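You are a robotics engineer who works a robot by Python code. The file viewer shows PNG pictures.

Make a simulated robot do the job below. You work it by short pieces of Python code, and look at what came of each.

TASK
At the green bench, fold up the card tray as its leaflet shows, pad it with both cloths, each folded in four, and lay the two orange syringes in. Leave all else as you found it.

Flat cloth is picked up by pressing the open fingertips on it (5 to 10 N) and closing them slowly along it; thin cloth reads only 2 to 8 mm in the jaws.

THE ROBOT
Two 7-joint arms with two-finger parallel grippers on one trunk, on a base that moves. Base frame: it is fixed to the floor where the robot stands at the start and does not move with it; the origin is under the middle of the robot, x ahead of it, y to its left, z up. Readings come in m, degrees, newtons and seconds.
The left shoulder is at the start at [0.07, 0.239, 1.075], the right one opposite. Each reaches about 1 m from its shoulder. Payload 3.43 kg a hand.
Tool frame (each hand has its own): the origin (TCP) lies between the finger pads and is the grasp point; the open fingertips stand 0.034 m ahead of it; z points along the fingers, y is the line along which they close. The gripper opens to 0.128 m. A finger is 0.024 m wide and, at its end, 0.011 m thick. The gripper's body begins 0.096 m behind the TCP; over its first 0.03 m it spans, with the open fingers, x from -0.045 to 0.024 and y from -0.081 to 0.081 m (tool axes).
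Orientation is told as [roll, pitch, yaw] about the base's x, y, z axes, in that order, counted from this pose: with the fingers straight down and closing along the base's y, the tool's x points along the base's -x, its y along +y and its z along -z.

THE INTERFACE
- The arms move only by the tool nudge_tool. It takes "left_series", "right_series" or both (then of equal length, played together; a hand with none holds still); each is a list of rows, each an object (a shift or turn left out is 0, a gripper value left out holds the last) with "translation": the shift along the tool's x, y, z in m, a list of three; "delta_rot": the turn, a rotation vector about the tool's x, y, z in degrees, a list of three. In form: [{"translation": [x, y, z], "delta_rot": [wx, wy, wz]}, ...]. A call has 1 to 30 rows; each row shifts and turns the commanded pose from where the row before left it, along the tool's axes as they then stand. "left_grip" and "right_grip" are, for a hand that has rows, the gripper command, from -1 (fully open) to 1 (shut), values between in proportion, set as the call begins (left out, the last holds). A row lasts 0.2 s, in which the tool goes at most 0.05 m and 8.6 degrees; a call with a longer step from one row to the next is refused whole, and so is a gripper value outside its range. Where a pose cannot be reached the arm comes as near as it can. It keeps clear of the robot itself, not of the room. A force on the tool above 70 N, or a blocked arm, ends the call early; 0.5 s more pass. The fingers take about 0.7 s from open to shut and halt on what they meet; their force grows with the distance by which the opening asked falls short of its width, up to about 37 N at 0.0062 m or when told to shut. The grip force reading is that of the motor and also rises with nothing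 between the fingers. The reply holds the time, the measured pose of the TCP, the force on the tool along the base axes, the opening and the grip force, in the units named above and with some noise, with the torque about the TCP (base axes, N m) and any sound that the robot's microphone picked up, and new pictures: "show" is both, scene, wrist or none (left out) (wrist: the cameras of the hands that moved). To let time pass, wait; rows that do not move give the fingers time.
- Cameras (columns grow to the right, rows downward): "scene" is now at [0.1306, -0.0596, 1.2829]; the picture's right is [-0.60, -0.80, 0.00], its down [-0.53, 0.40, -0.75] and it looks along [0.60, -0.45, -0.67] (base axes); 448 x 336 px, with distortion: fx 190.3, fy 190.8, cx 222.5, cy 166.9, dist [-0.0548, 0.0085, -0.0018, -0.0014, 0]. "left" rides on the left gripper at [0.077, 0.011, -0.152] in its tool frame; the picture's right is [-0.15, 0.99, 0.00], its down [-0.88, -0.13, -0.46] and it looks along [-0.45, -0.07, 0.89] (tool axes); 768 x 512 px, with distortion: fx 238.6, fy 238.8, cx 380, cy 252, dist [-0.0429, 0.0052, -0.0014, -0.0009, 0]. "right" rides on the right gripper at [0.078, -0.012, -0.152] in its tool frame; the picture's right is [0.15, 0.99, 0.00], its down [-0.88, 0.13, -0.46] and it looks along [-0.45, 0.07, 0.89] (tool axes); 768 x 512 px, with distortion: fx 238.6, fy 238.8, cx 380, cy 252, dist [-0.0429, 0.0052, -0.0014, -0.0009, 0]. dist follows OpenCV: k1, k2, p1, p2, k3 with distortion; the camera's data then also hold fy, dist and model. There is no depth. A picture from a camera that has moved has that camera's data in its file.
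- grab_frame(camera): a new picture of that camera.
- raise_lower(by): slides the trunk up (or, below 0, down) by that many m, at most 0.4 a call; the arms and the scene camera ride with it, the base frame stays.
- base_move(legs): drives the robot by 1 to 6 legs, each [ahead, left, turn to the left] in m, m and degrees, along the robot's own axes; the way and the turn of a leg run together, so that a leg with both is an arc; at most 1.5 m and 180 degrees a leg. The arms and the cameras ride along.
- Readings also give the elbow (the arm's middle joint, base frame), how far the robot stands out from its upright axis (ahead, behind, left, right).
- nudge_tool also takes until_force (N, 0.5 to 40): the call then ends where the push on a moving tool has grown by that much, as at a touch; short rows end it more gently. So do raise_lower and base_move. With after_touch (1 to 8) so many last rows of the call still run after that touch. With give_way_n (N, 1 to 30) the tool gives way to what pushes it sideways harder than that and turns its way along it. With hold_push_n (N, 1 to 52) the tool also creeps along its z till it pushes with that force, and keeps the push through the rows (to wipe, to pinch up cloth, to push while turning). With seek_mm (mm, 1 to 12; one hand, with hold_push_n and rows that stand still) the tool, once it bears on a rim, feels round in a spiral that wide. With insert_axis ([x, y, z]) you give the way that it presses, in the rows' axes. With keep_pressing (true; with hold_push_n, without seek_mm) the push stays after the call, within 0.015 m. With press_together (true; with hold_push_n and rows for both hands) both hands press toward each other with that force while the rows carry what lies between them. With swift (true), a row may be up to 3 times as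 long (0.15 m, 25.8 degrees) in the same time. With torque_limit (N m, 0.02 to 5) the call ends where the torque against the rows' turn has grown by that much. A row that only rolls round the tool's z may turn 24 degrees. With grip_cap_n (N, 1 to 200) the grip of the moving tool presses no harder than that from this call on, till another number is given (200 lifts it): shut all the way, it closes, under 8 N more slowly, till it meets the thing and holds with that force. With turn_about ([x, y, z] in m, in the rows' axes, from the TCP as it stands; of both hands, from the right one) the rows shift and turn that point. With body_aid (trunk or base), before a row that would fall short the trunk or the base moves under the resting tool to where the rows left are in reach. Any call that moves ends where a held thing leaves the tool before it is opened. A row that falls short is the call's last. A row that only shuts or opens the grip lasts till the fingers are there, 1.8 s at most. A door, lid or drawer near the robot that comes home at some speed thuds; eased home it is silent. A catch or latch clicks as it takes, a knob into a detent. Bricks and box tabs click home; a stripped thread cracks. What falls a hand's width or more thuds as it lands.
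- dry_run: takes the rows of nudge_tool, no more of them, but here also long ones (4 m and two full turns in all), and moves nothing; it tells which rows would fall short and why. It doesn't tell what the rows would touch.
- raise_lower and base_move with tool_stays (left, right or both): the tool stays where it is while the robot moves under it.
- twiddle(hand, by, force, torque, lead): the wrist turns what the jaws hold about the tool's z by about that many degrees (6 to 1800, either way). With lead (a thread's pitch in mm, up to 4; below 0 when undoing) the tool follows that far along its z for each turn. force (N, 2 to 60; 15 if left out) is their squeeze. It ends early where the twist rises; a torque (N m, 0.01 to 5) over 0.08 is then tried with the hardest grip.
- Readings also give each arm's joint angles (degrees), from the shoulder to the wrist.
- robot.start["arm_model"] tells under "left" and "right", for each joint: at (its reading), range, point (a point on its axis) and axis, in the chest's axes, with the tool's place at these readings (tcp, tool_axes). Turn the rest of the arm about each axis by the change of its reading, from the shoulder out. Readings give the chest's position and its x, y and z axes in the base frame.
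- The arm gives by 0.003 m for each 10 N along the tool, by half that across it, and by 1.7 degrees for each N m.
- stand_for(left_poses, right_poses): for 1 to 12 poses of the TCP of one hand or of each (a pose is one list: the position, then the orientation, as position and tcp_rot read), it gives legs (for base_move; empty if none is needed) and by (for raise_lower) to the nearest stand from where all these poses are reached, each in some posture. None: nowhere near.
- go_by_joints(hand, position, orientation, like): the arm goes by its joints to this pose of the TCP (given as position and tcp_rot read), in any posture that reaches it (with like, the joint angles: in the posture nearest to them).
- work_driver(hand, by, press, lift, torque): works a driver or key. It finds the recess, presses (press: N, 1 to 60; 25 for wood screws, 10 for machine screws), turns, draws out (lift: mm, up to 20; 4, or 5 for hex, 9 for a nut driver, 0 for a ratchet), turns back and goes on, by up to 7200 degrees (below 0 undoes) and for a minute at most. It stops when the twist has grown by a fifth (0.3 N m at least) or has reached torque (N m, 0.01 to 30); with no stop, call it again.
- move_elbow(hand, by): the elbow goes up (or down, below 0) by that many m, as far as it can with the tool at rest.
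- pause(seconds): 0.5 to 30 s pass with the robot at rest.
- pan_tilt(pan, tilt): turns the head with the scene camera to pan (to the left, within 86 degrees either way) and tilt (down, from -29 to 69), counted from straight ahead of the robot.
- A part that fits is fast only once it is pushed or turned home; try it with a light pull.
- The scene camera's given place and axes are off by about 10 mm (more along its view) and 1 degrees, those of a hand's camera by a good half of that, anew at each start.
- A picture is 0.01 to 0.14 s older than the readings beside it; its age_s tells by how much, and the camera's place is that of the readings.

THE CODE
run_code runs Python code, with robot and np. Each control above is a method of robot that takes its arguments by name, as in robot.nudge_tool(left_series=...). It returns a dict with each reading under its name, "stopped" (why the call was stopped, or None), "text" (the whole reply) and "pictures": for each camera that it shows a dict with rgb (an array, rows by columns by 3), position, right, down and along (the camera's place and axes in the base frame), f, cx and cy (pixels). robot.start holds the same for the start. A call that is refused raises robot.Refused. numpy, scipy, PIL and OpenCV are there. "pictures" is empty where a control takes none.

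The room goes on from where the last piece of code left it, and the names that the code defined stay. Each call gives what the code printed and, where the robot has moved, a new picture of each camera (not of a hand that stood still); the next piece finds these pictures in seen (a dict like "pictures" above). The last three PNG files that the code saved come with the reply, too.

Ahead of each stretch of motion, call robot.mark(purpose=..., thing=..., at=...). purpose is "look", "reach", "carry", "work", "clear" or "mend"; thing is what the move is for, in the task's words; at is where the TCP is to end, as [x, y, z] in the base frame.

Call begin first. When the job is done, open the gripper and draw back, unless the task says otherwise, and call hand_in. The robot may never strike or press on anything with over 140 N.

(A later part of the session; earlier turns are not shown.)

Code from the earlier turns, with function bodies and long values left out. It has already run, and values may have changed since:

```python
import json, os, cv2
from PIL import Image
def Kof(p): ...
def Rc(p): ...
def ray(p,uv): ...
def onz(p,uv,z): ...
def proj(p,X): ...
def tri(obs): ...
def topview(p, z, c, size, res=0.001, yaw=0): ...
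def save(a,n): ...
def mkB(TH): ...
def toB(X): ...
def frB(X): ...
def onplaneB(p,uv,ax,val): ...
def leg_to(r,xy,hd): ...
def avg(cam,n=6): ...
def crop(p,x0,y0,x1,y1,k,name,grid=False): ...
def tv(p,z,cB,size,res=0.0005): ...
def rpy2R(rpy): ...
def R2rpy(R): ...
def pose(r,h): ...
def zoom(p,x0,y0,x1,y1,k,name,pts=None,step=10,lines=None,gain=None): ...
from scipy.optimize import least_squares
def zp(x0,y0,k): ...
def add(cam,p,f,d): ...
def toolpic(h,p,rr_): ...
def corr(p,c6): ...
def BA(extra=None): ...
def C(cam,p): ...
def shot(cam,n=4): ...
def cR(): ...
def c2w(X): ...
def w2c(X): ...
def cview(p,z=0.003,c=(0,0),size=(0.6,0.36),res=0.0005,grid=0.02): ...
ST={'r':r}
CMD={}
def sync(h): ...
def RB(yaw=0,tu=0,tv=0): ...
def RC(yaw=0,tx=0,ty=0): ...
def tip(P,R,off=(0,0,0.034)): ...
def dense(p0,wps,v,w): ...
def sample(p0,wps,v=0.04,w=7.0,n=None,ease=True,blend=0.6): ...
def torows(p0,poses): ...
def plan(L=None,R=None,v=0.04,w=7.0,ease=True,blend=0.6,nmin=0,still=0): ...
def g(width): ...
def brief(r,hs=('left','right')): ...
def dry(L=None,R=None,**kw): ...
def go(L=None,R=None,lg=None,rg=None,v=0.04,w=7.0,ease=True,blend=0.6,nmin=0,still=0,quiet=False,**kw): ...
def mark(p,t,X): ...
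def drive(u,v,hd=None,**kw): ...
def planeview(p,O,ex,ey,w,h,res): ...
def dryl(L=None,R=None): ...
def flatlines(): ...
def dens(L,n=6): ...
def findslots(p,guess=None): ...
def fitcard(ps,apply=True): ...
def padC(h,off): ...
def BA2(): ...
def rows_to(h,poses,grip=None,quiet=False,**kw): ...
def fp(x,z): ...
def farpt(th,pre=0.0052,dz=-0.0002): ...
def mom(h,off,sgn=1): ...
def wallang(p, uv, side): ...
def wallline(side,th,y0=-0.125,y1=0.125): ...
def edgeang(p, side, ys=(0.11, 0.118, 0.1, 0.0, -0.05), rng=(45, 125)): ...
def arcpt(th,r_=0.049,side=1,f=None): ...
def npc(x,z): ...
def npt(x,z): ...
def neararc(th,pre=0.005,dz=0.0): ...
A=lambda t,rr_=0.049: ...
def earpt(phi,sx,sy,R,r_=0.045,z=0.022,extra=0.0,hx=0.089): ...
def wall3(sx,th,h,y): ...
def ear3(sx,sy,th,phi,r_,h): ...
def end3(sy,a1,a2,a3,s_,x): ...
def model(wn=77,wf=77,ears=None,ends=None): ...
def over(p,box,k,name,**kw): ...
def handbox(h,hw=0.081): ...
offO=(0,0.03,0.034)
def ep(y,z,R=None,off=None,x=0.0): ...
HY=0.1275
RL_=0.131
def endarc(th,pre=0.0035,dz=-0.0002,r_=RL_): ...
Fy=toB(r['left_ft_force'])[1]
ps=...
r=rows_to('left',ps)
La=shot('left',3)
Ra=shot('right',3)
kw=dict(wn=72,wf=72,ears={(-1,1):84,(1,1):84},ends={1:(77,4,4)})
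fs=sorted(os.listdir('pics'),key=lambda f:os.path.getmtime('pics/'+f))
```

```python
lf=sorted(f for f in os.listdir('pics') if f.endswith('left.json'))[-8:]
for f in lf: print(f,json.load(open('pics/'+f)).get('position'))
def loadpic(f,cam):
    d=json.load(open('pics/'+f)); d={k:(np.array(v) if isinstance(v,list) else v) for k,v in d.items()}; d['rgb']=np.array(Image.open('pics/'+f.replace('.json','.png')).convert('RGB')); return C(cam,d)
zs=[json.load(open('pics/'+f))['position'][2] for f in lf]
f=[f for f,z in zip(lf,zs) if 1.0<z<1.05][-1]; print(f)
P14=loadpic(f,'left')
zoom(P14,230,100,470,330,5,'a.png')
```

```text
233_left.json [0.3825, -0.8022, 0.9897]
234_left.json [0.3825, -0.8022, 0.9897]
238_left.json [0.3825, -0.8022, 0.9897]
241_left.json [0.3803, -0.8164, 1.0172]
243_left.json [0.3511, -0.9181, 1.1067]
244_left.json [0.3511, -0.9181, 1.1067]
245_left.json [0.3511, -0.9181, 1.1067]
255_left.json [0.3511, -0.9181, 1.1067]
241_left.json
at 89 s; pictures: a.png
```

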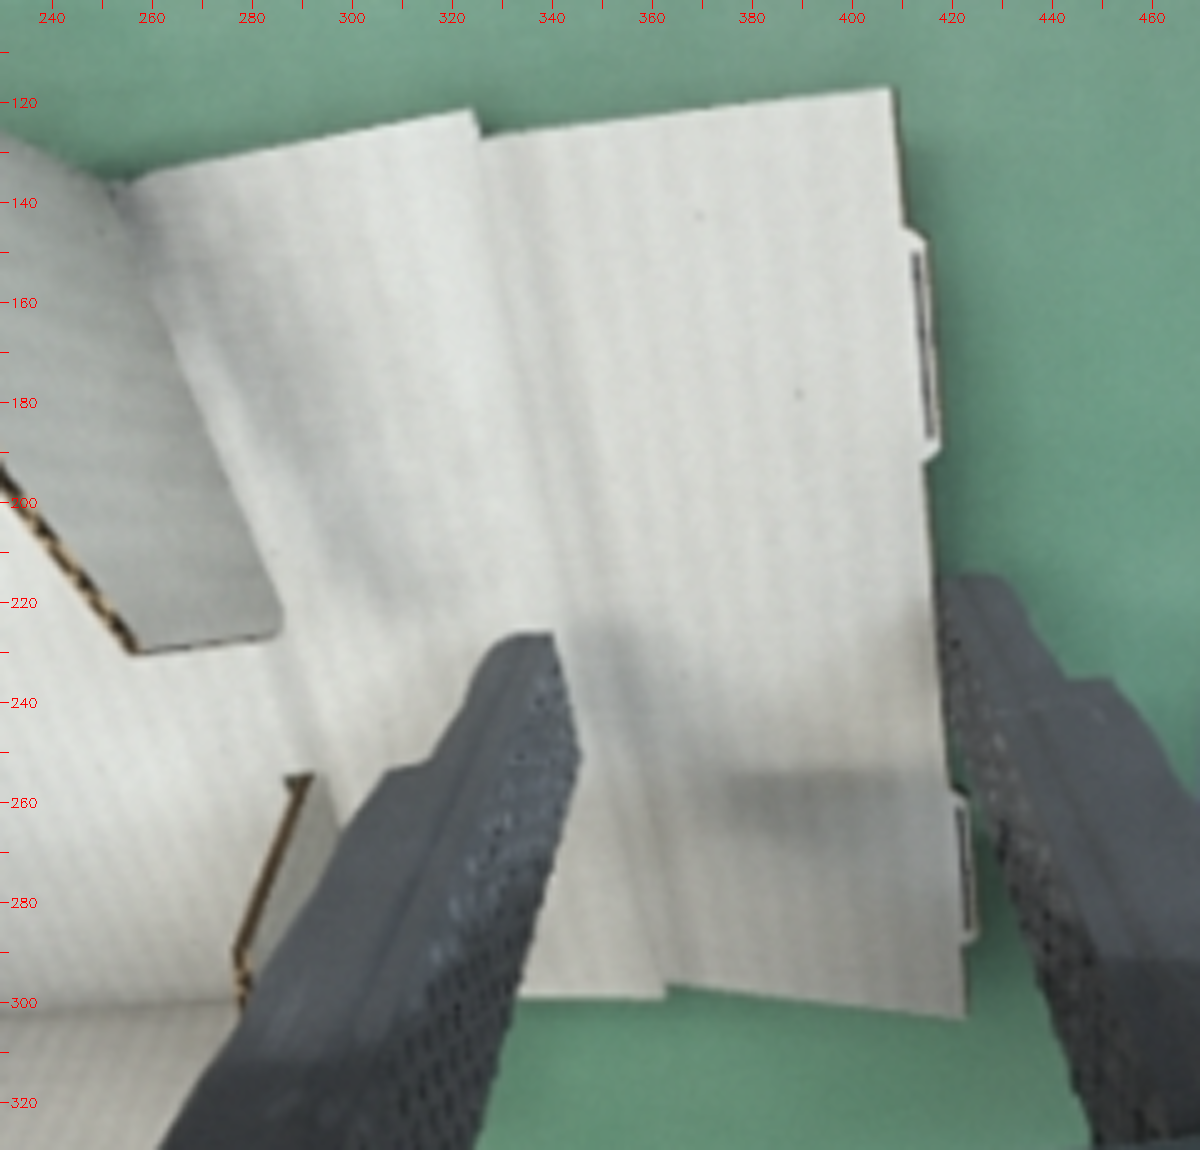

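```python
def pairyz(p,uvN,uvF,hw):
    f=lambda x:np.r_[proj(p,c2w([x[2]-hw,x[0],x[1]]))[0]-uvN,proj(p,c2w([x[2]+hw,x[0],x[1]]))[0]-uvF]
    so=least_squares(f,[0.2,0.02,0],x_scale=0.01); return (so.x*1000).round(1),so.fun.round(1)
f=zp(230,100,5)
print('tip',pairyz(P14,f(890,87),f(963,1018),0.078),'crease',pairyz(P14,f(472,108),f(665,998),0.085))
P0_=loadpic('234_left.json','left'); f=zp(130,40,3)
print('flat tip',pairyz(P0_,f(801,247),f(852,791),0.078),'crease',pairyz(P0_,f(515,261),f(655,817),0.085))
f=zp(200,100,4)
print('now tip',pairyz(La,f(1240,21),f(1200,558),0.078))
```

```text
tip (array([253.5,  32.1,  -0.5]), array([-0.3,  0. ,  0.4, -0. ])) crease (array([191.3,  10.9,  -0.7]), array([-0.2,  0. ,  0.3, -0.1]))
flat tip (array([259.,   2.,  -0.]), array([-0.,  0.,  0., -0.])) crease (array([191.9,   1. ,   0.3]), array([-0.1,  0. ,  0.2, -0. ]))
now tip (array([257.5,   3.5,  -0.7]), array([ 0.1,  0. , -0.1, -0. ]))
at 89 s; pictures: none, as the robot has not moved
```

```python
RE=RC(0,0,2.4); offO=(0,0.045,0.034)
mark('mend','card tray, left end flap',ep(0.254,0))
r=go(L=[ep(0.245,0.10),ep(0.268,0.05),ep(0.267,0.004)+(0.014,)],lg=0.09,v=0.035,blend=0.5); F0=cR().T@toB(r['left_ft_force'])
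r=rows_to('left',[ep(0.265,0.0002),ep(0.261,-0.0003),ep(0.257,-0.0003),ep(0.2545,-0.0003),ep(0.2535,-0.0003)])
def spiral(th,rad): t=np.radians(th); return ep(HY+rad*np.cos(t),-0.0003+rad*np.sin(t))
def radial(h='left',sy=1):
    P=padC(h,offO);F=cR().T@toB(ST['r'][h+'_ft_force'])-F0; y=sy*P[1]-HY;z=P[2];rr_=np.hypot(y,z);Fy=sy*F[1]
    N=(Fy*y+F[2]*z)/rr_; T=(Fy*z-F[2]*y)/rr_
    print('   angle',round(np.degrees(np.arctan2(z,y)),1),'r',round(rr_*1000,1),'N',round(N,1),'T',round(T,1),'finger',ST['r'][h+'_finger_force']); return N
N=radial()
if 6<N<12:
    r=rows_to('left',[spiral(1,0.126),spiral(3,0.126),spiral(6,0.1258),spiral(9,0.1255),spiral(12,0.1252),spiral(14,0.125)]); N=radial()
    Lb=shot('left',2); zoom(Lb,230,100,490,330,5,'a.png')
```

```text
left tipB [ 0.6575 -0.7163  0.8056] tipC [  2.2 222.3   5.8] rpyB [-2.6  0.4 -1.3] F [0.6 1.  0.6] w 0.09 0.0 err [ 2.5  0.4 -0.1] q [ 92  31 -93 118  91 -85  85]
time_s: 91.5 | left joints allow a turn about the tool's z of: [250.0, -80.0] | stopped: None
left tipB [ 0.6572 -0.726   0.8015] tipC [  2.  212.6   1.7] rpyB [-1.9  0.4 -1.1] F [1.2 9.4 3.4] w 0.0909 3.3 err [2.3 3.7 0.1] q [ 92  29 -93 117  90 -86  87]
time_s: 92.8 | left joints allow a turn about the tool's z of: [250.0, -80.0] | stopped: None
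   angle 0.1 r 130.1 N 8.5 T -2.8 finger 3.3
left tipB [ 0.6571 -0.7311  0.8313] tipC [  2.  207.5  31.5] rpyB [-1.8  0.5 -1.1] F [ 0.1 10.1  1.8] w 0.0912 4.6 err [ 2.4  3.3 -0.3] q [ 94  28 -92 116  94 -87  87]
time_s: 94.5 | left joints allow a turn about the tool's z of: [250.0, -80.0] | stopped: None
   angle 13.5 r 128.5 N 9.1 T 1.0 finger 4.6
at 94 s; pictures: scene, left, a.png
```

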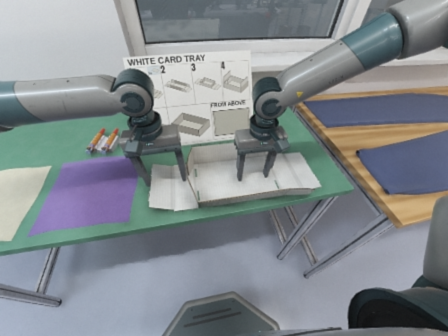

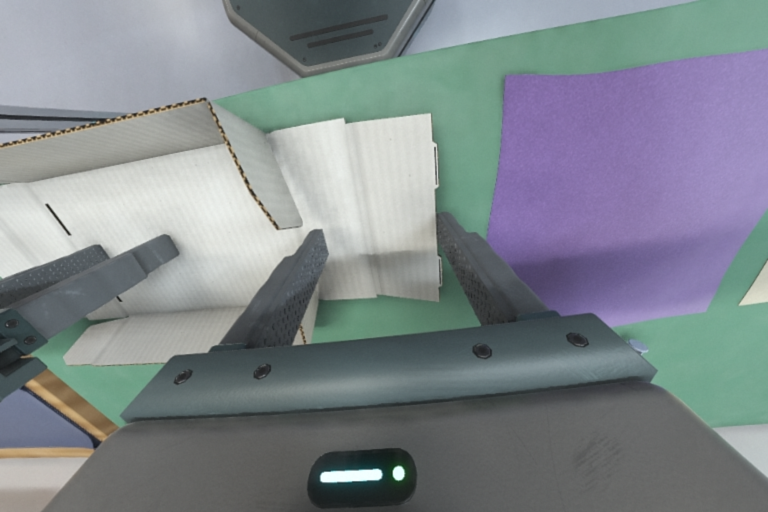

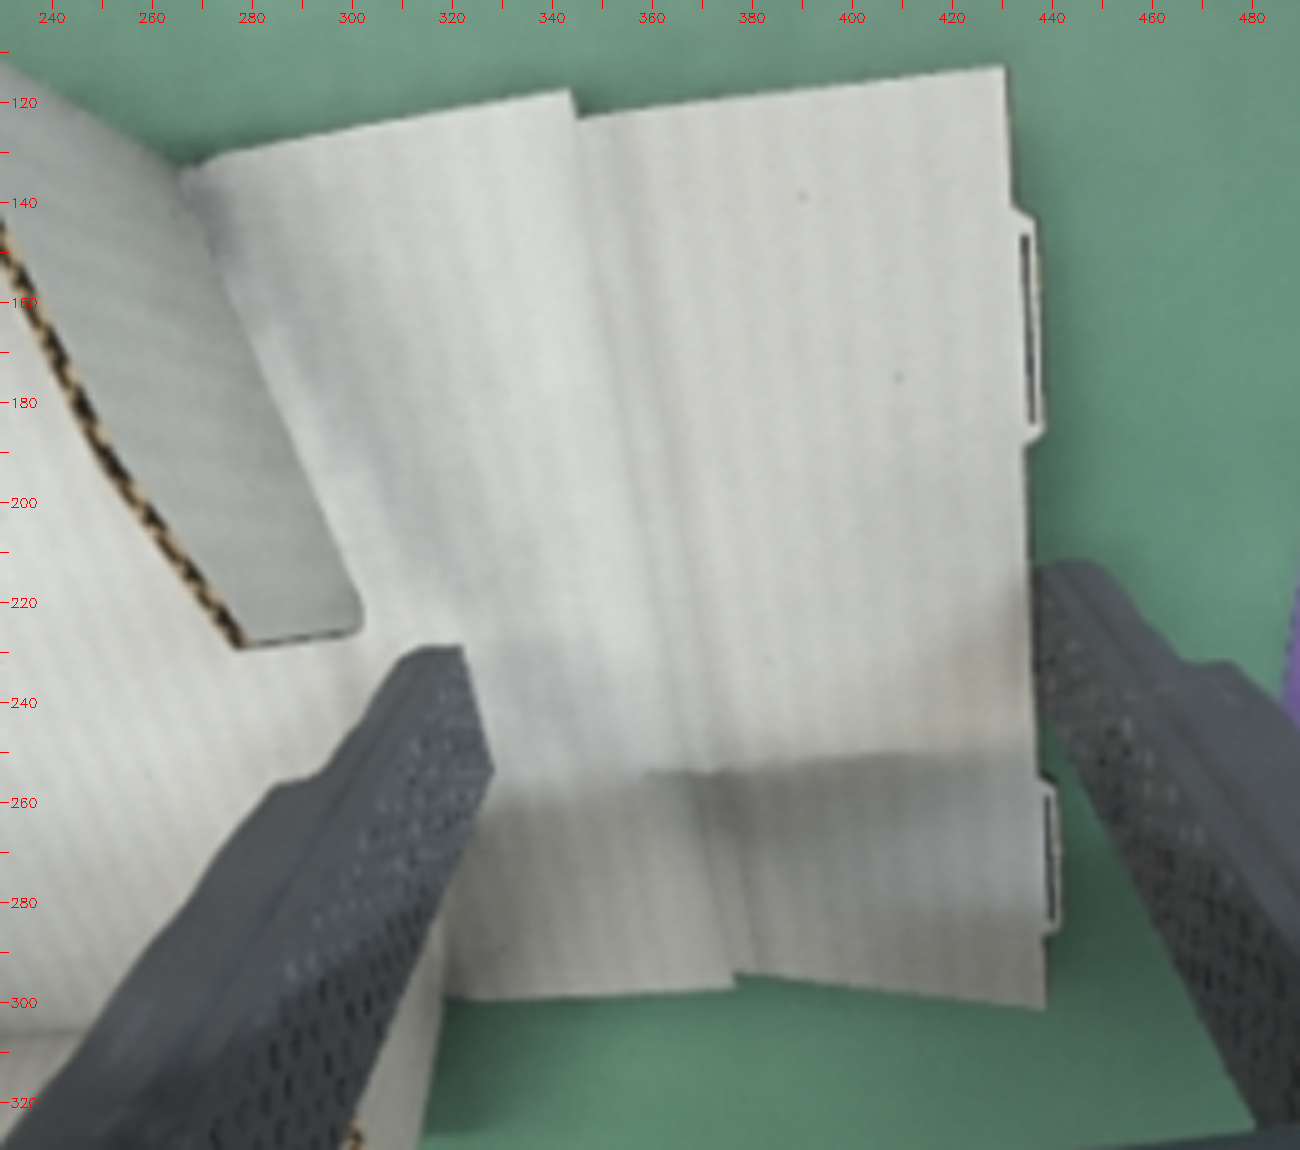

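```python
f=zp(230,100,5);print('tip',pairyz(Lb,f(1003,66),f(1046,1009),0.078),'crease',pairyz(Lb,f(569,89),f(734,988),0.085))
rad=0.125; th=14
for th1,dr in((20,0.0008),(27,0.0006),(36,0.0003)):
    rad1=rad-dr+np.clip((N-8.5)*0.0005,-0.0015,0.001)
    r=rows_to('left',[spiral(th+(th1-th)*k,rad+(rad1-rad)*min(1,1.5*k)) for k in(0.3,0.65,1.0)],quiet=True); th,rad=th1,rad1
    N=radial()
    if N<4: break
brief(r,('left',))
Lb=shot('left',2); zoom(Lb,230,80,490,330,5,'a.png')
```

```text
tip (array([252.3,  32.6,  -0.5]), array([ 0.1, -0. , -0.2,  0. ])) crease (array([191.1,   7.9,  -0.7]), array([-0.2,  0. ,  0.3, -0.1]))
   angle 19.3 r 127.2 N 7.3 T 1.3 finger 3.9
   angle 26.4 r 125.7 N 5.8 T 1.5 finger 2.7
   angle 35.6 r 120.9 N -0.7 T 1.1 finger 0.0
left tipB [ 0.6568 -0.7578  0.8721] tipC [  2.1 180.9  72.3] rpyB [-2.5  0.4 -1.3] F [ 0.4  1.1 -0.7] w 0.09 0.0 err [ 2.4 -0.1 -0.8] q [ 97  25 -89 114  98 -89  88]
time_s: 97.5 | left joints allow a turn about the tool's z of: [260.0, -80.0] | stopped: None
at 98 s; pictures: scene, left, a.png
```

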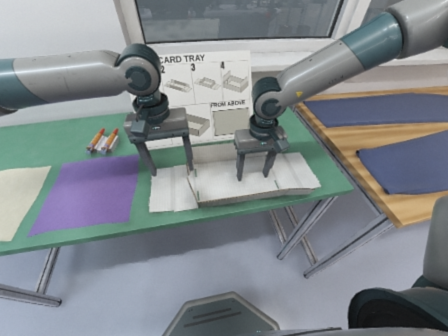

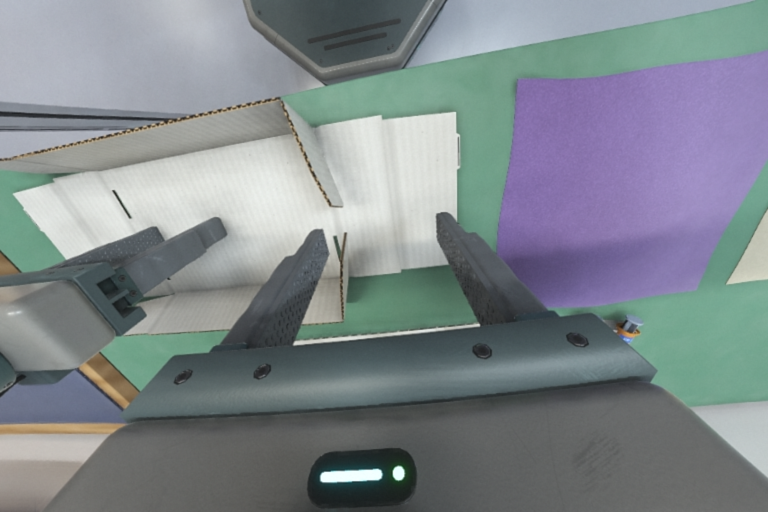

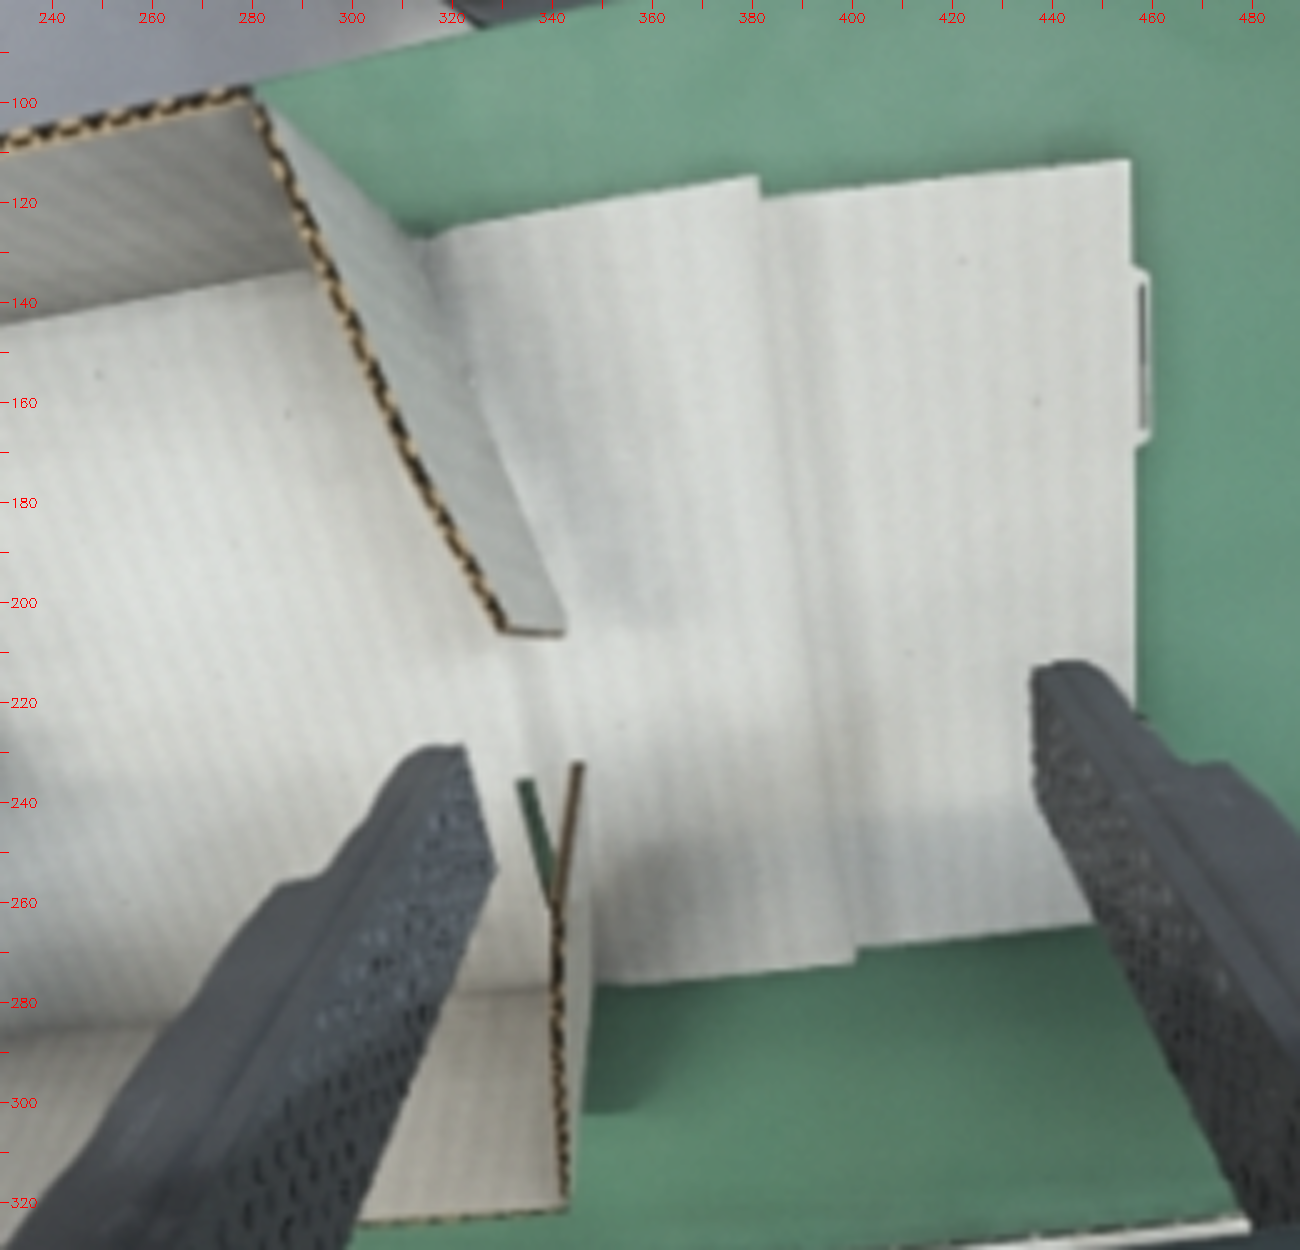

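```python
f=zp(230,80,5)
def onx(p,uv,x):
    o,d=ray(p,uv);o=w2c(o);d=toB(d)@cR();return (o+d*(x-o[0])/d[0])*1000
print('crease',pairyz(Lb,f(758,175),f(855,962),0.085),'tip near',onx(Lb,f(1130,159),-0.0785))
Rb=shot('right',3);Sb=shot('scene',8)
zoom(Rb,660,170,768,350,6,'a.png');zoom(Sb,135,150,215,225,12,'b.png')
```

```text
crease (array([191.5,   3.8,  -0.6]), array([-0.3,  0. ,  0.3, -0. ])) tip near [-78.5    256.9211  11.0543]
at 98 s; pictures: a.png, b.png
```

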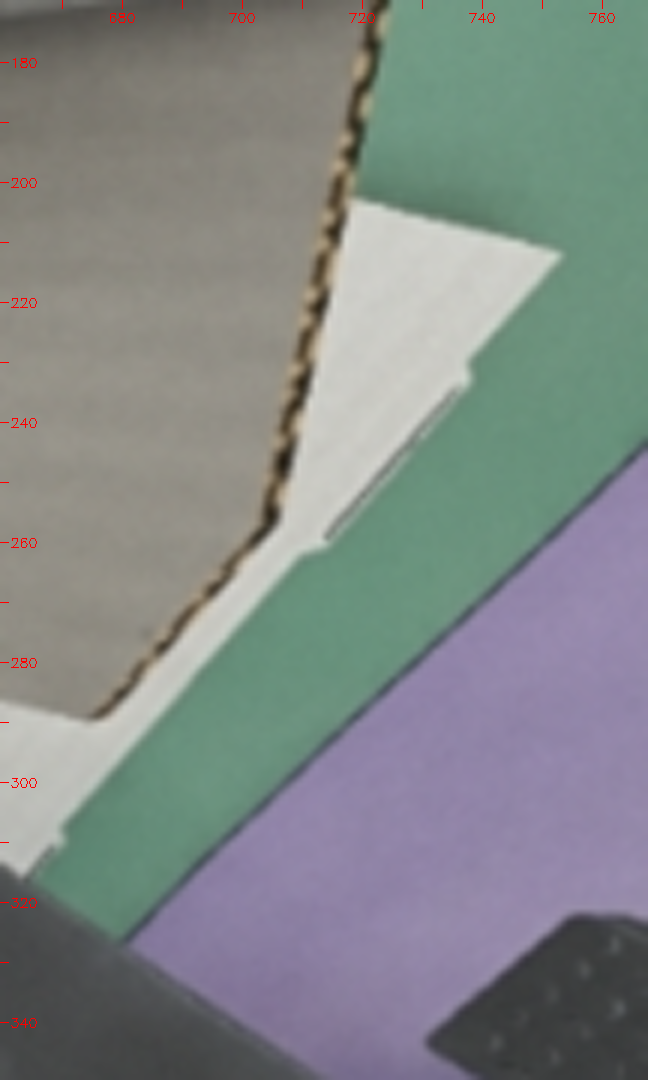

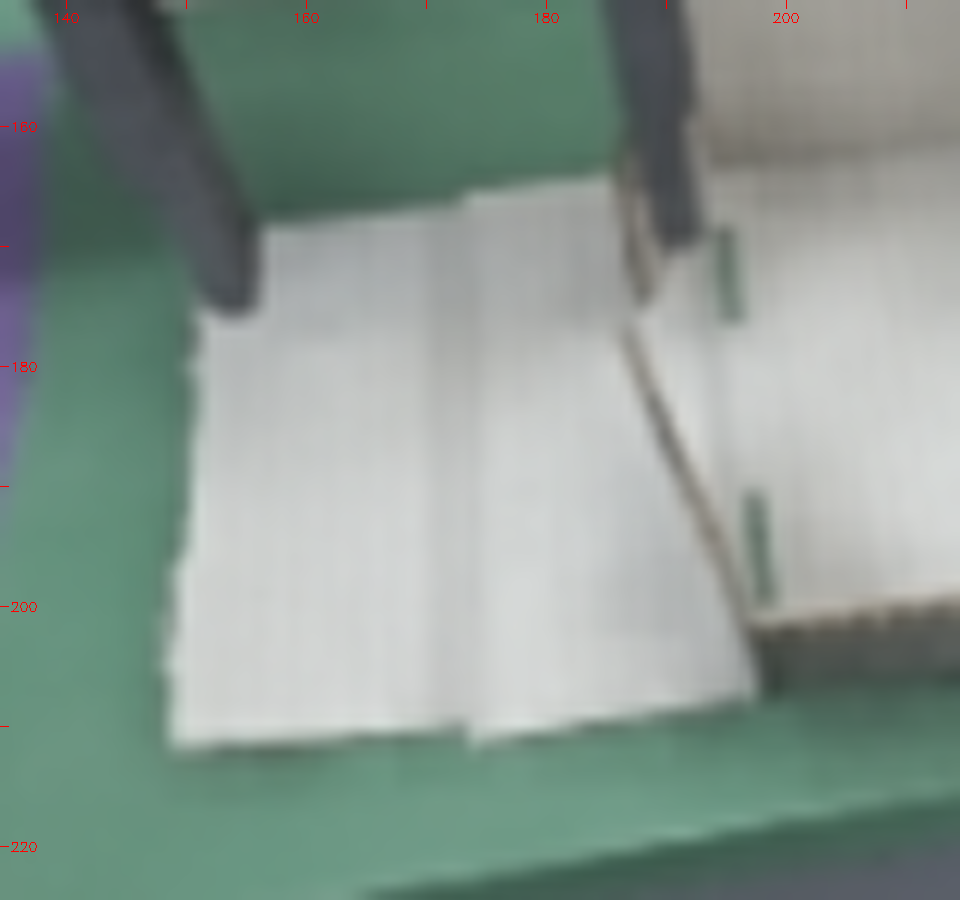

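```python
def ony(p,uv,y):
    o,d=ray(p,uv);o=w2c(o);d=toB(d)@cR();return (o+d*(y-o[1])/d[1])*1000
uvR=zp(660,170,6)(564,254)
print('now',ony(Rb,uvR,0.2575),w2c(tri([(Lb,f(1130,159)),(Rb,uvR)])[0])*1000)
print('flat',ony(Ra,zp(440,60,2)(614,301),0.2575),w2c(tri([(La,zp(200,100,4)(1240,21)),(Ra,zp(440,60,2)(614,301))])[0])*1000)
```

```text
now [-77.9873 257.5      7.7773] [-78.2869 257.7033   7.6811]
flat [-77.9957 257.5      3.3971] [-78.3758 257.4066   3.4788]
at 98 s; pictures: none, as the robot has not moved
```

```python
RE=RC(0,0,7); offO=(0,0.02,0.034)
mark('mend','card tray, left end flap',ep(0.2545,0.001))
r=go(L=[ep(0.262,0.05),ep(0.267,0.025),ep(0.266,0.004)+(0.012,)],lg=0.04,v=0.025,blend=0.5,quiet=True); F0=cR().T@toB(r['left_ft_force'])
mark('work','card tray, left end flap',ep(0.197,0.062))
r=rows_to('left',[ep(0.263,0.0006),ep(0.258,0.0003),ep(0.2545,0.0003),ep(0.2535,0.002),ep(0.2528,0.008),ep(0.251,0.016),ep(0.248,0.025),ep(0.244,0.033)]); N=radial()
if N>2.5:
    r=rows_to('left',[ep(0.239,0.040),ep(0.231,0.048),ep(0.220,0.055),ep(0.208,0.059),ep(0.199,0.060),ep(0.196,0.060)]); N=radial()
```

```text
left tipB [ 0.6574 -0.7108  0.8349] tipC [  2.  227.8  35.1] rpyB [-6.4  0.4 -1.1] F [1.  7.  2.3] w 0.0405 3.3 err [ 2.3  3.3 -0.3] q [ 94  34 -90 119  95 -84  84]
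time_s: 101.4 | left joints allow a turn about the tool's z of: [250.0, -90.0] | stopped: None
   angle 15.3 r 124.6 N 7.6 T 0.4 finger 3.3
left tipB [ 0.6568 -0.7612  0.8623] tipC [  2.1 177.4  62.5] rpyB [-6.8  0.3 -1.2] F [0.5 4.2 1.5] w 0.0399 1.5 err [2.3 1.1 0.1] q [ 96  28 -88 116  97 -85  87]
time_s: 103.1 | left joints allow a turn about the tool's z of: [260.0, -80.0] | stopped: None
   angle 40.8 r 92.1 N 4.0 T 2.4 finger 1.5
at 103 s; pictures: scene, left
```

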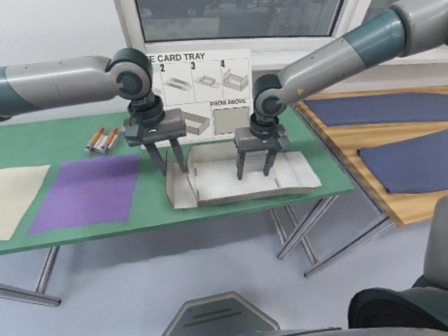

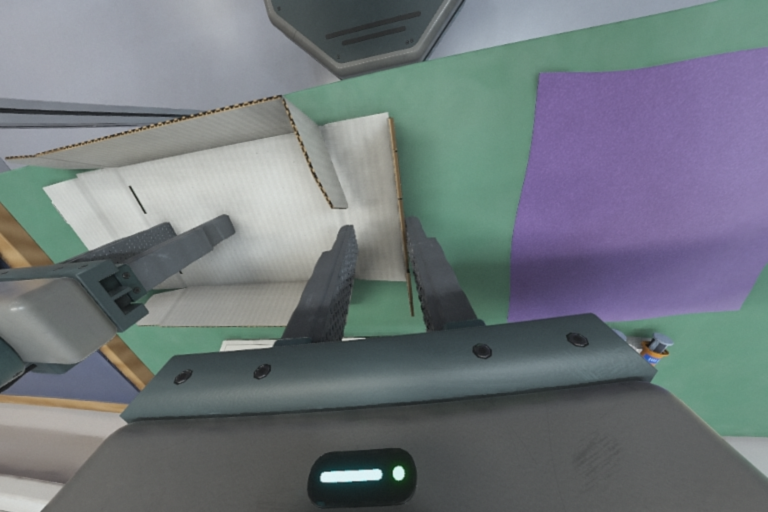

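```python
Rq=RC(0,0,15)
mark('reach','card tray, left end flap',tip(c2w([0,0.28,0.02]),Rq))
r=go(L=[ep(0.212,0.058),ep(0.232,0.054),ep(0.252,0.052),ep(0.275,0.054)],v=0.016,quiet=True)
Lb=shot('left',3);Rb=shot('right',3); brief(r,('left',))
zoom(Lb,180,80,440,330,5,'a.png');zoom(Rb,660,170,768,350,6,'b.png')
```

```text
left tipB [ 0.6576 -0.6838  0.8558] tipC [  1.7 254.8  56. ] rpyB [-7.2  0.2 -1.3] F [ 1.  -0.2  0.2] w 0.0396 0.1 err [ 1.9 -0.2 -0.5] q [ 94  38 -88 120  97 -85  80]
time_s: 104.8 | left joints allow a turn about the tool's z of: [250.0, -90.0] | stopped: None
at 105 s; pictures: scene, left, a.png, b.png
```

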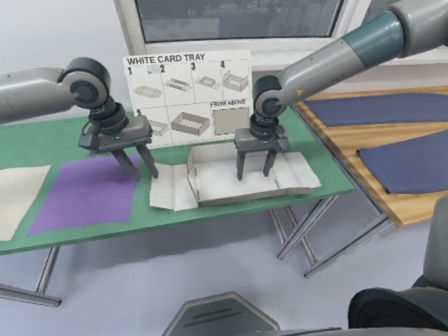

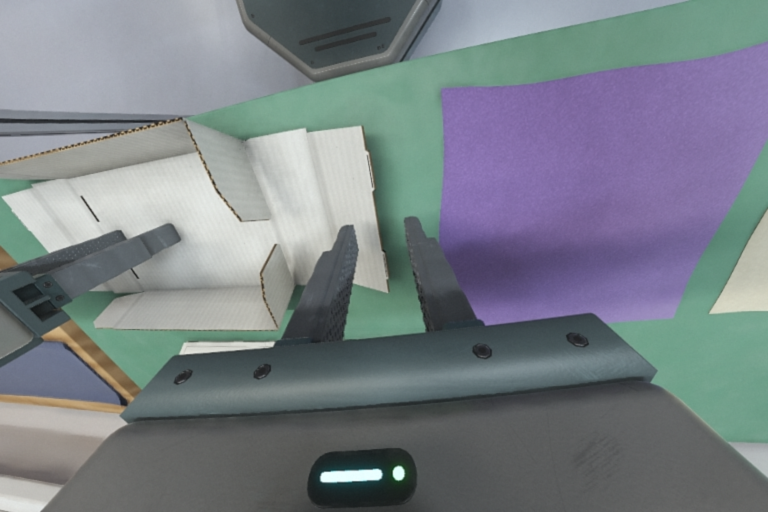

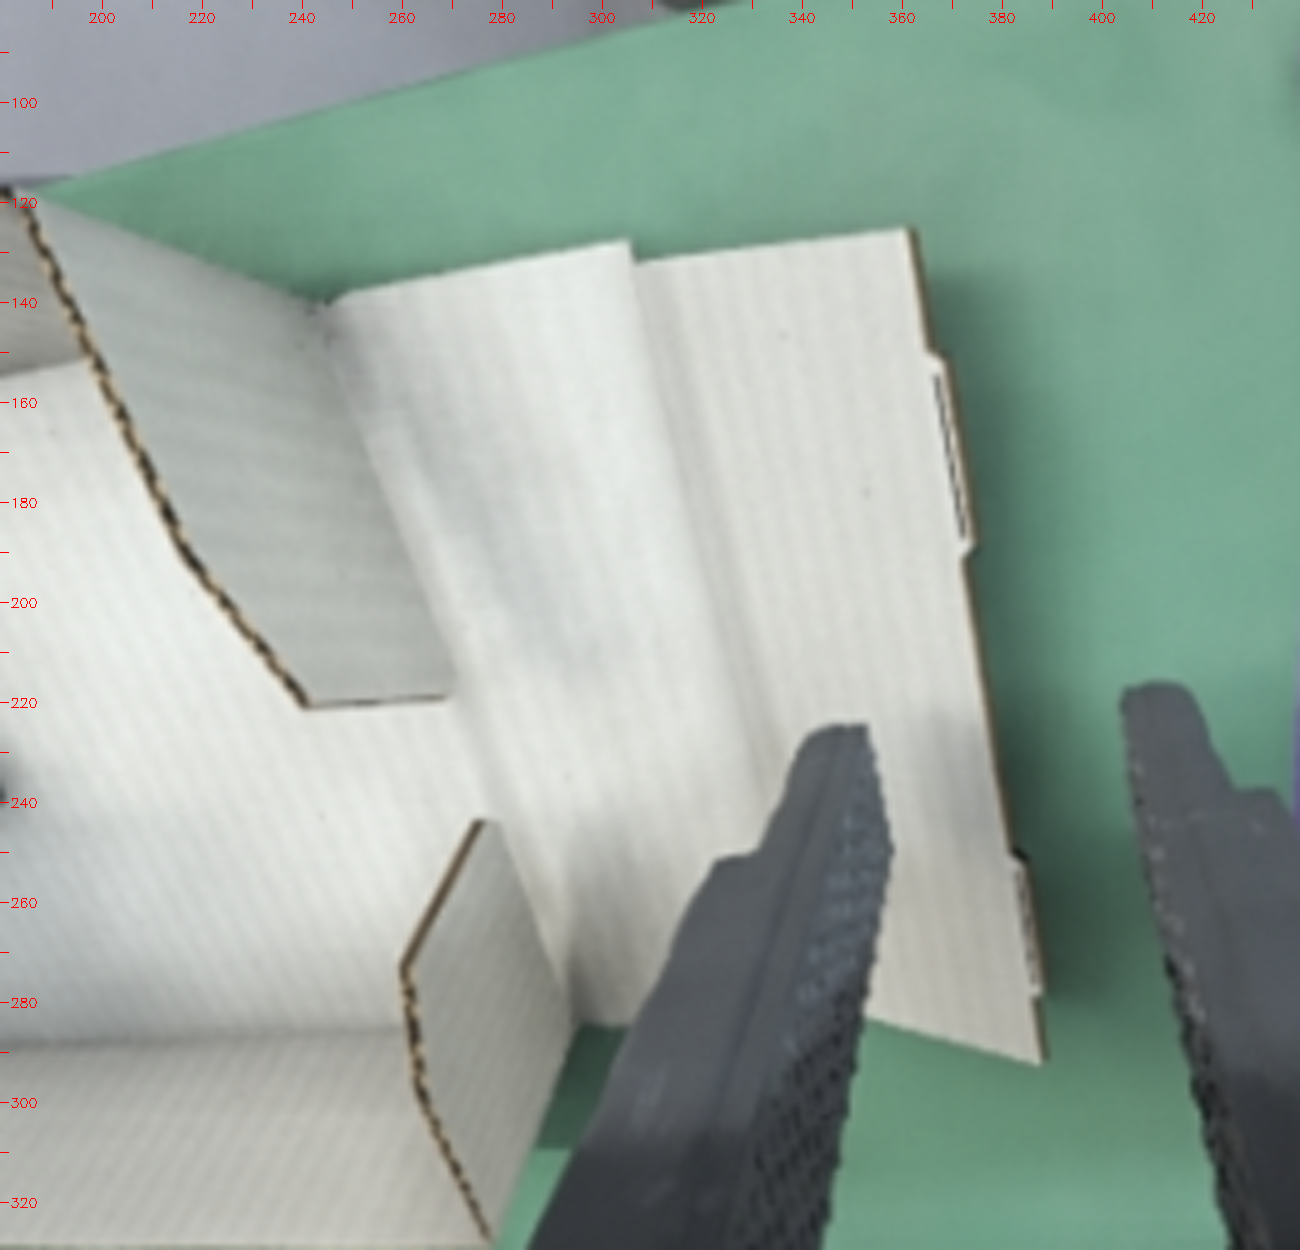

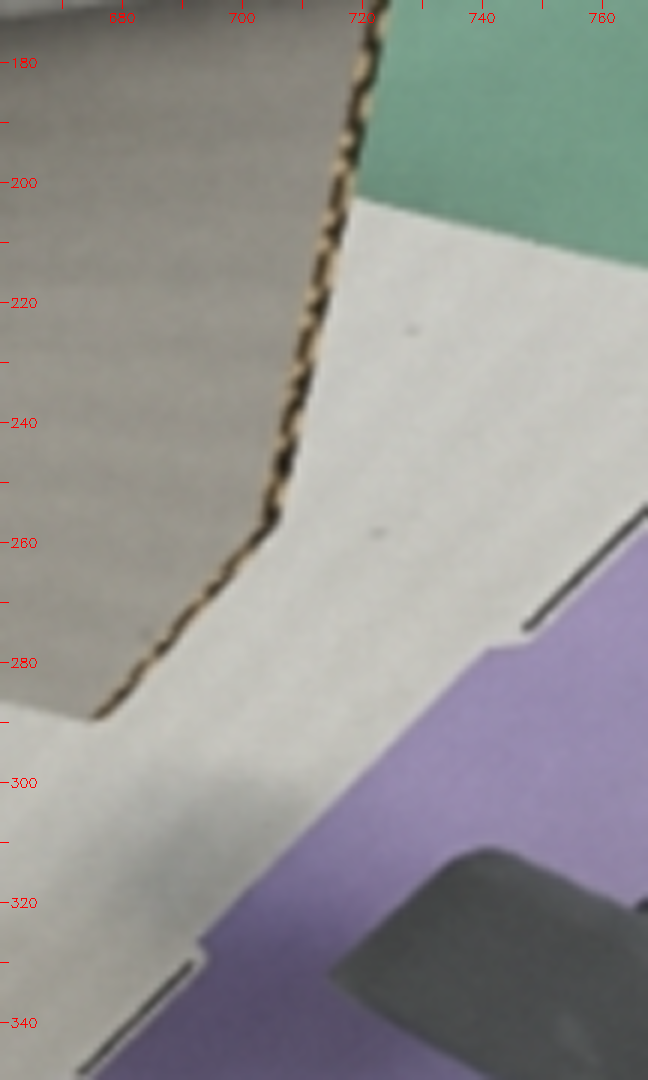

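```python
f=zp(180,80,5);print('tip',pairyz(Lb,f(906,228),f(1040,1063),0.078))
offB=(0,-0.0105,0.033)
def bp(y,z,lean=15,w=0.0,sy=1,x=0.0): return tip(c2w([x,sy*y,z]),RC(0,0,sy*lean),(0,-sy*(0.0105+w/2),0.033))
def chain(a1,a2,r_):
    a,b=np.radians([a1,a2]); return np.array([HY+0.0675*np.cos(a)+r_*np.cos(b)+0.002*np.sin(b),0.0015+0.0675*np.sin(a)+r_*np.sin(b)-0.002*np.cos(b)])
mark('reach','card tray, left end flap',bp(0.26,0.012))
r=go(L=[bp(0.262,0.052,11),bp(0.262,0.030,15),bp(0.252,0.012,15)],lg=0.001,v=0.014,blend=0.4,quiet=True); F0=cR().T@toB(r['left_ft_force'])
mark('work','card tray, left end flap',bp(*chain(55,105,0.025)))
ps=[bp(0.240,0.013),bp(0.226,0.018),bp(0.212,0.023)]+[bp(*chain(*q)) for q in[(8,74,0.019),(16,75,0.018),(25,77,0.018),(35,84,0.019),(45,94,0.021),(52,102,0.024),(55,106,0.025)]]
r=rows_to('left',ps); print(padC('left',offB)*1000,chain(55,106,0.025))
Lb=shot('left',3);Rb=shot('right',3);Sb=shot('scene',6)
kw=dict(wn=72,wf=72,ears={(-1,1):76,(1,1):80},ends={1:(55,25,25)})
over(Lb,(220,80,520,350),4,'a.png',**kw);over(Rb,(440,60,768,512),2,'b.png',**kw)
```

```text
tip (array([249.3,  35.2,  -0.8]), array([-0.2,  0. ,  0.2, -0. ]))
left tipB [ 0.6565 -0.7661  0.8772] tipC [  1.9 172.5  77.4] rpyB [-15.1   0.5  -1.1] F [ 0.4  2.2 -0.8] w 0.0 25.4 err [ 2.3  1.4 -0.3] q [ 94  32 -84 117  98 -80  85]
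time_s: 109.1 | left joints allow a turn about the tool's z of: [250.0, -90.0] | stopped: None
[  1.9084 162.6291  81.0758] [0.1612 0.0814]
at 109 s; pictures: scene, left, a.png, b.png
```

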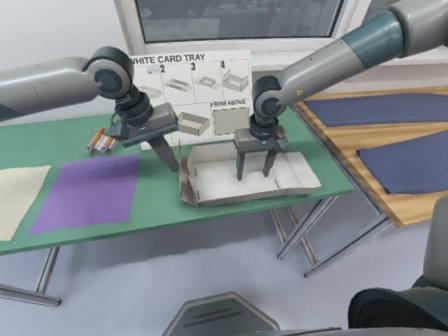

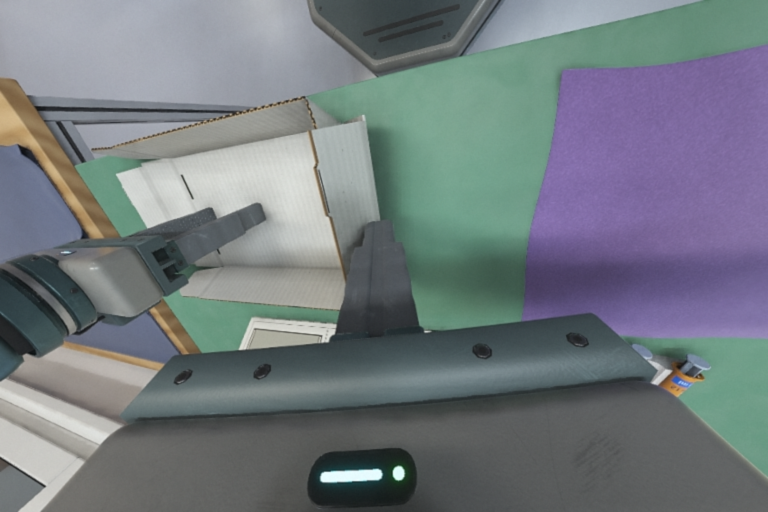

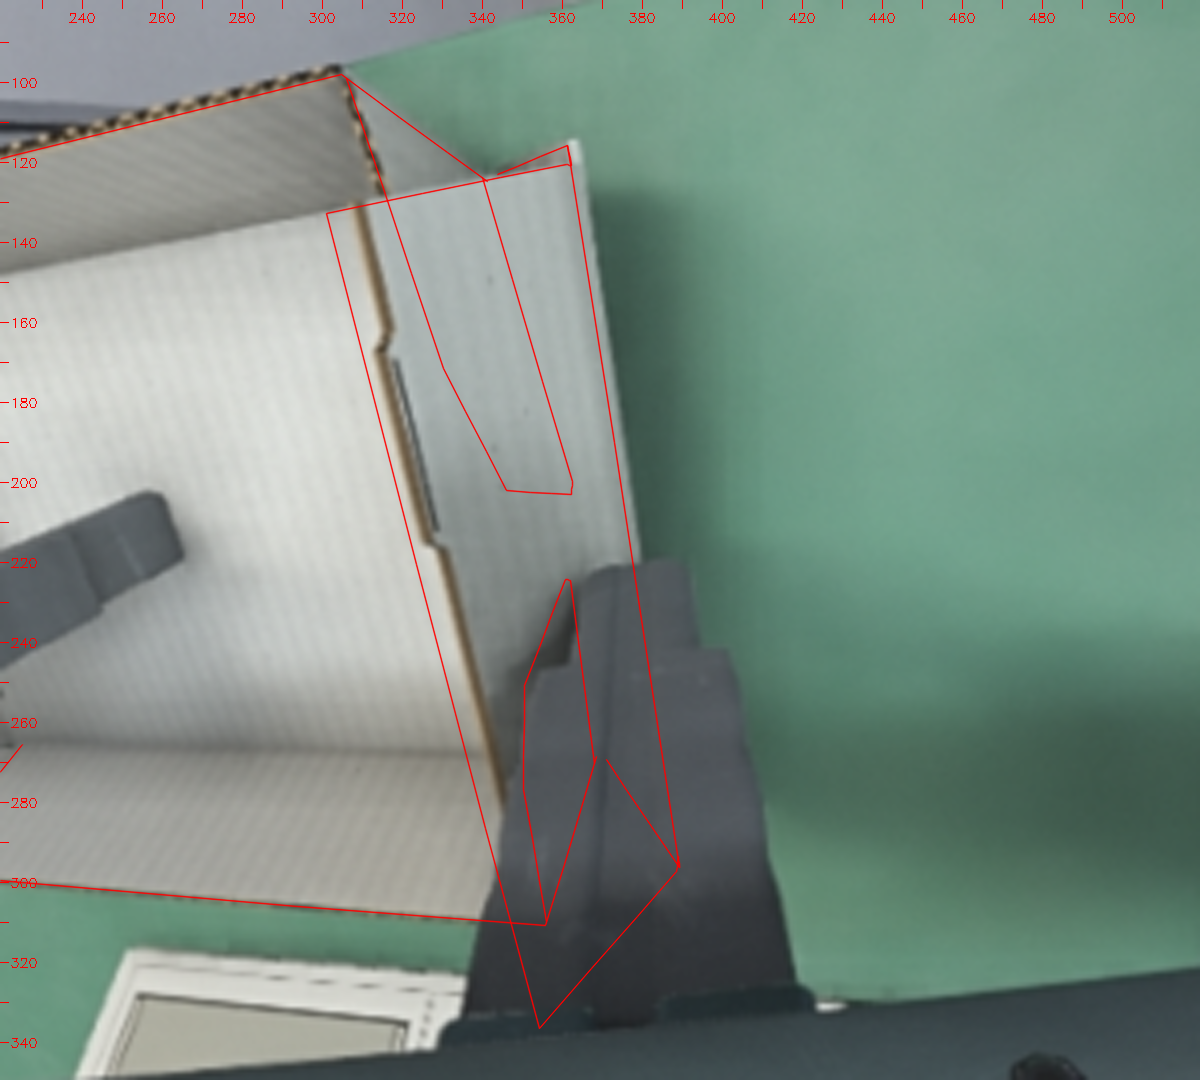

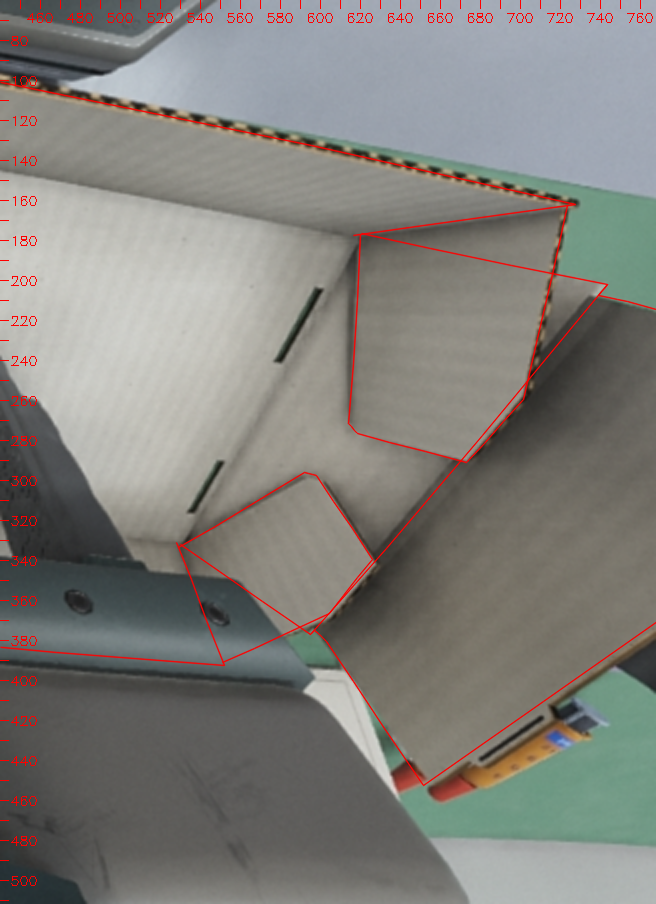

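```python
W=0.055
ps=[bp(0.1345,0.088,14.5,W),bp(0.131,0.089,13,W),bp(*chain(75,140,0.034),10,W),bp(*chain(80,150,0.039),7,W),bp(*chain(84,159,0.043),4,W),bp(*chain(87,166,0.046),2,W),bp(*chain(88,169,0.047),1,W)]
print([(w2c(p[0])*1000).round(1) for p in ps],(w2c(CMD['left'][0])*1000).round(1))
mark('work','card tray, left end wall',ps[-1])
r=rows_to('left',ps,grip=W); print(padC('left',(0,-0.0105-W/2,0.033))*1000,chain(88,169,0.047)); brief(r,('right',))
Lb=shot('left',3);Rb=shot('right',3);Sb=shot('scene',6)
kw=dict(wn=76,wf=76,ears={(-1,1):90,(1,1):90},ends={1:(88,41,40)})
over(Lb,(220,60,520,350),4,'a.png',**kw);over(Rb,(440,60,768,512),2,'b.png',**kw)
```

```text
[array([ -0. , 179.6, 110.4]), array([ -0. , 175.4, 112.6]), array([ -0. , 163.4, 116. ]), array([ -0. , 148.2, 117.3]), array([ -0. , 135.3, 116.2]), array([ -0. , 126. , 113.6]), array([ -0. , 122.7, 112.2])] [  0.  179.9 110.5]
left tipB [ 0.6558 -0.8149  0.8791] tipC [  2.  123.7  79.3] rpyB [-0.9  0.4 -0.9] F [-0.5  6.1  1.7] w 0.0543 0.0 err [2.3 1.5 1.1] q [ 99  16 -90 109 100 -89  91]
time_s: 110.9 | left joints allow a turn about the tool's z of: [260.0, -80.0] | stopped: None
[ 2.0246 85.7202 80.9017] [0.0841 0.0799]
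right tipB [ 0.6488 -0.9924  0.8027] tipC [ -2.3 -53.9   2.9] rpyB [-0.  -0.5 -0.6] F [-0.2 -1.5 31.7] w 0.0753 0.1 err [1.3 2.4 0. ] q [ -58  146   46  124  -80   56 -103]
time_s: 110.9 | left joints allow a turn about the tool's z of: [260.0, -80.0] | stopped: None
at 111 s; pictures: scene, left, a.png, b.png
```

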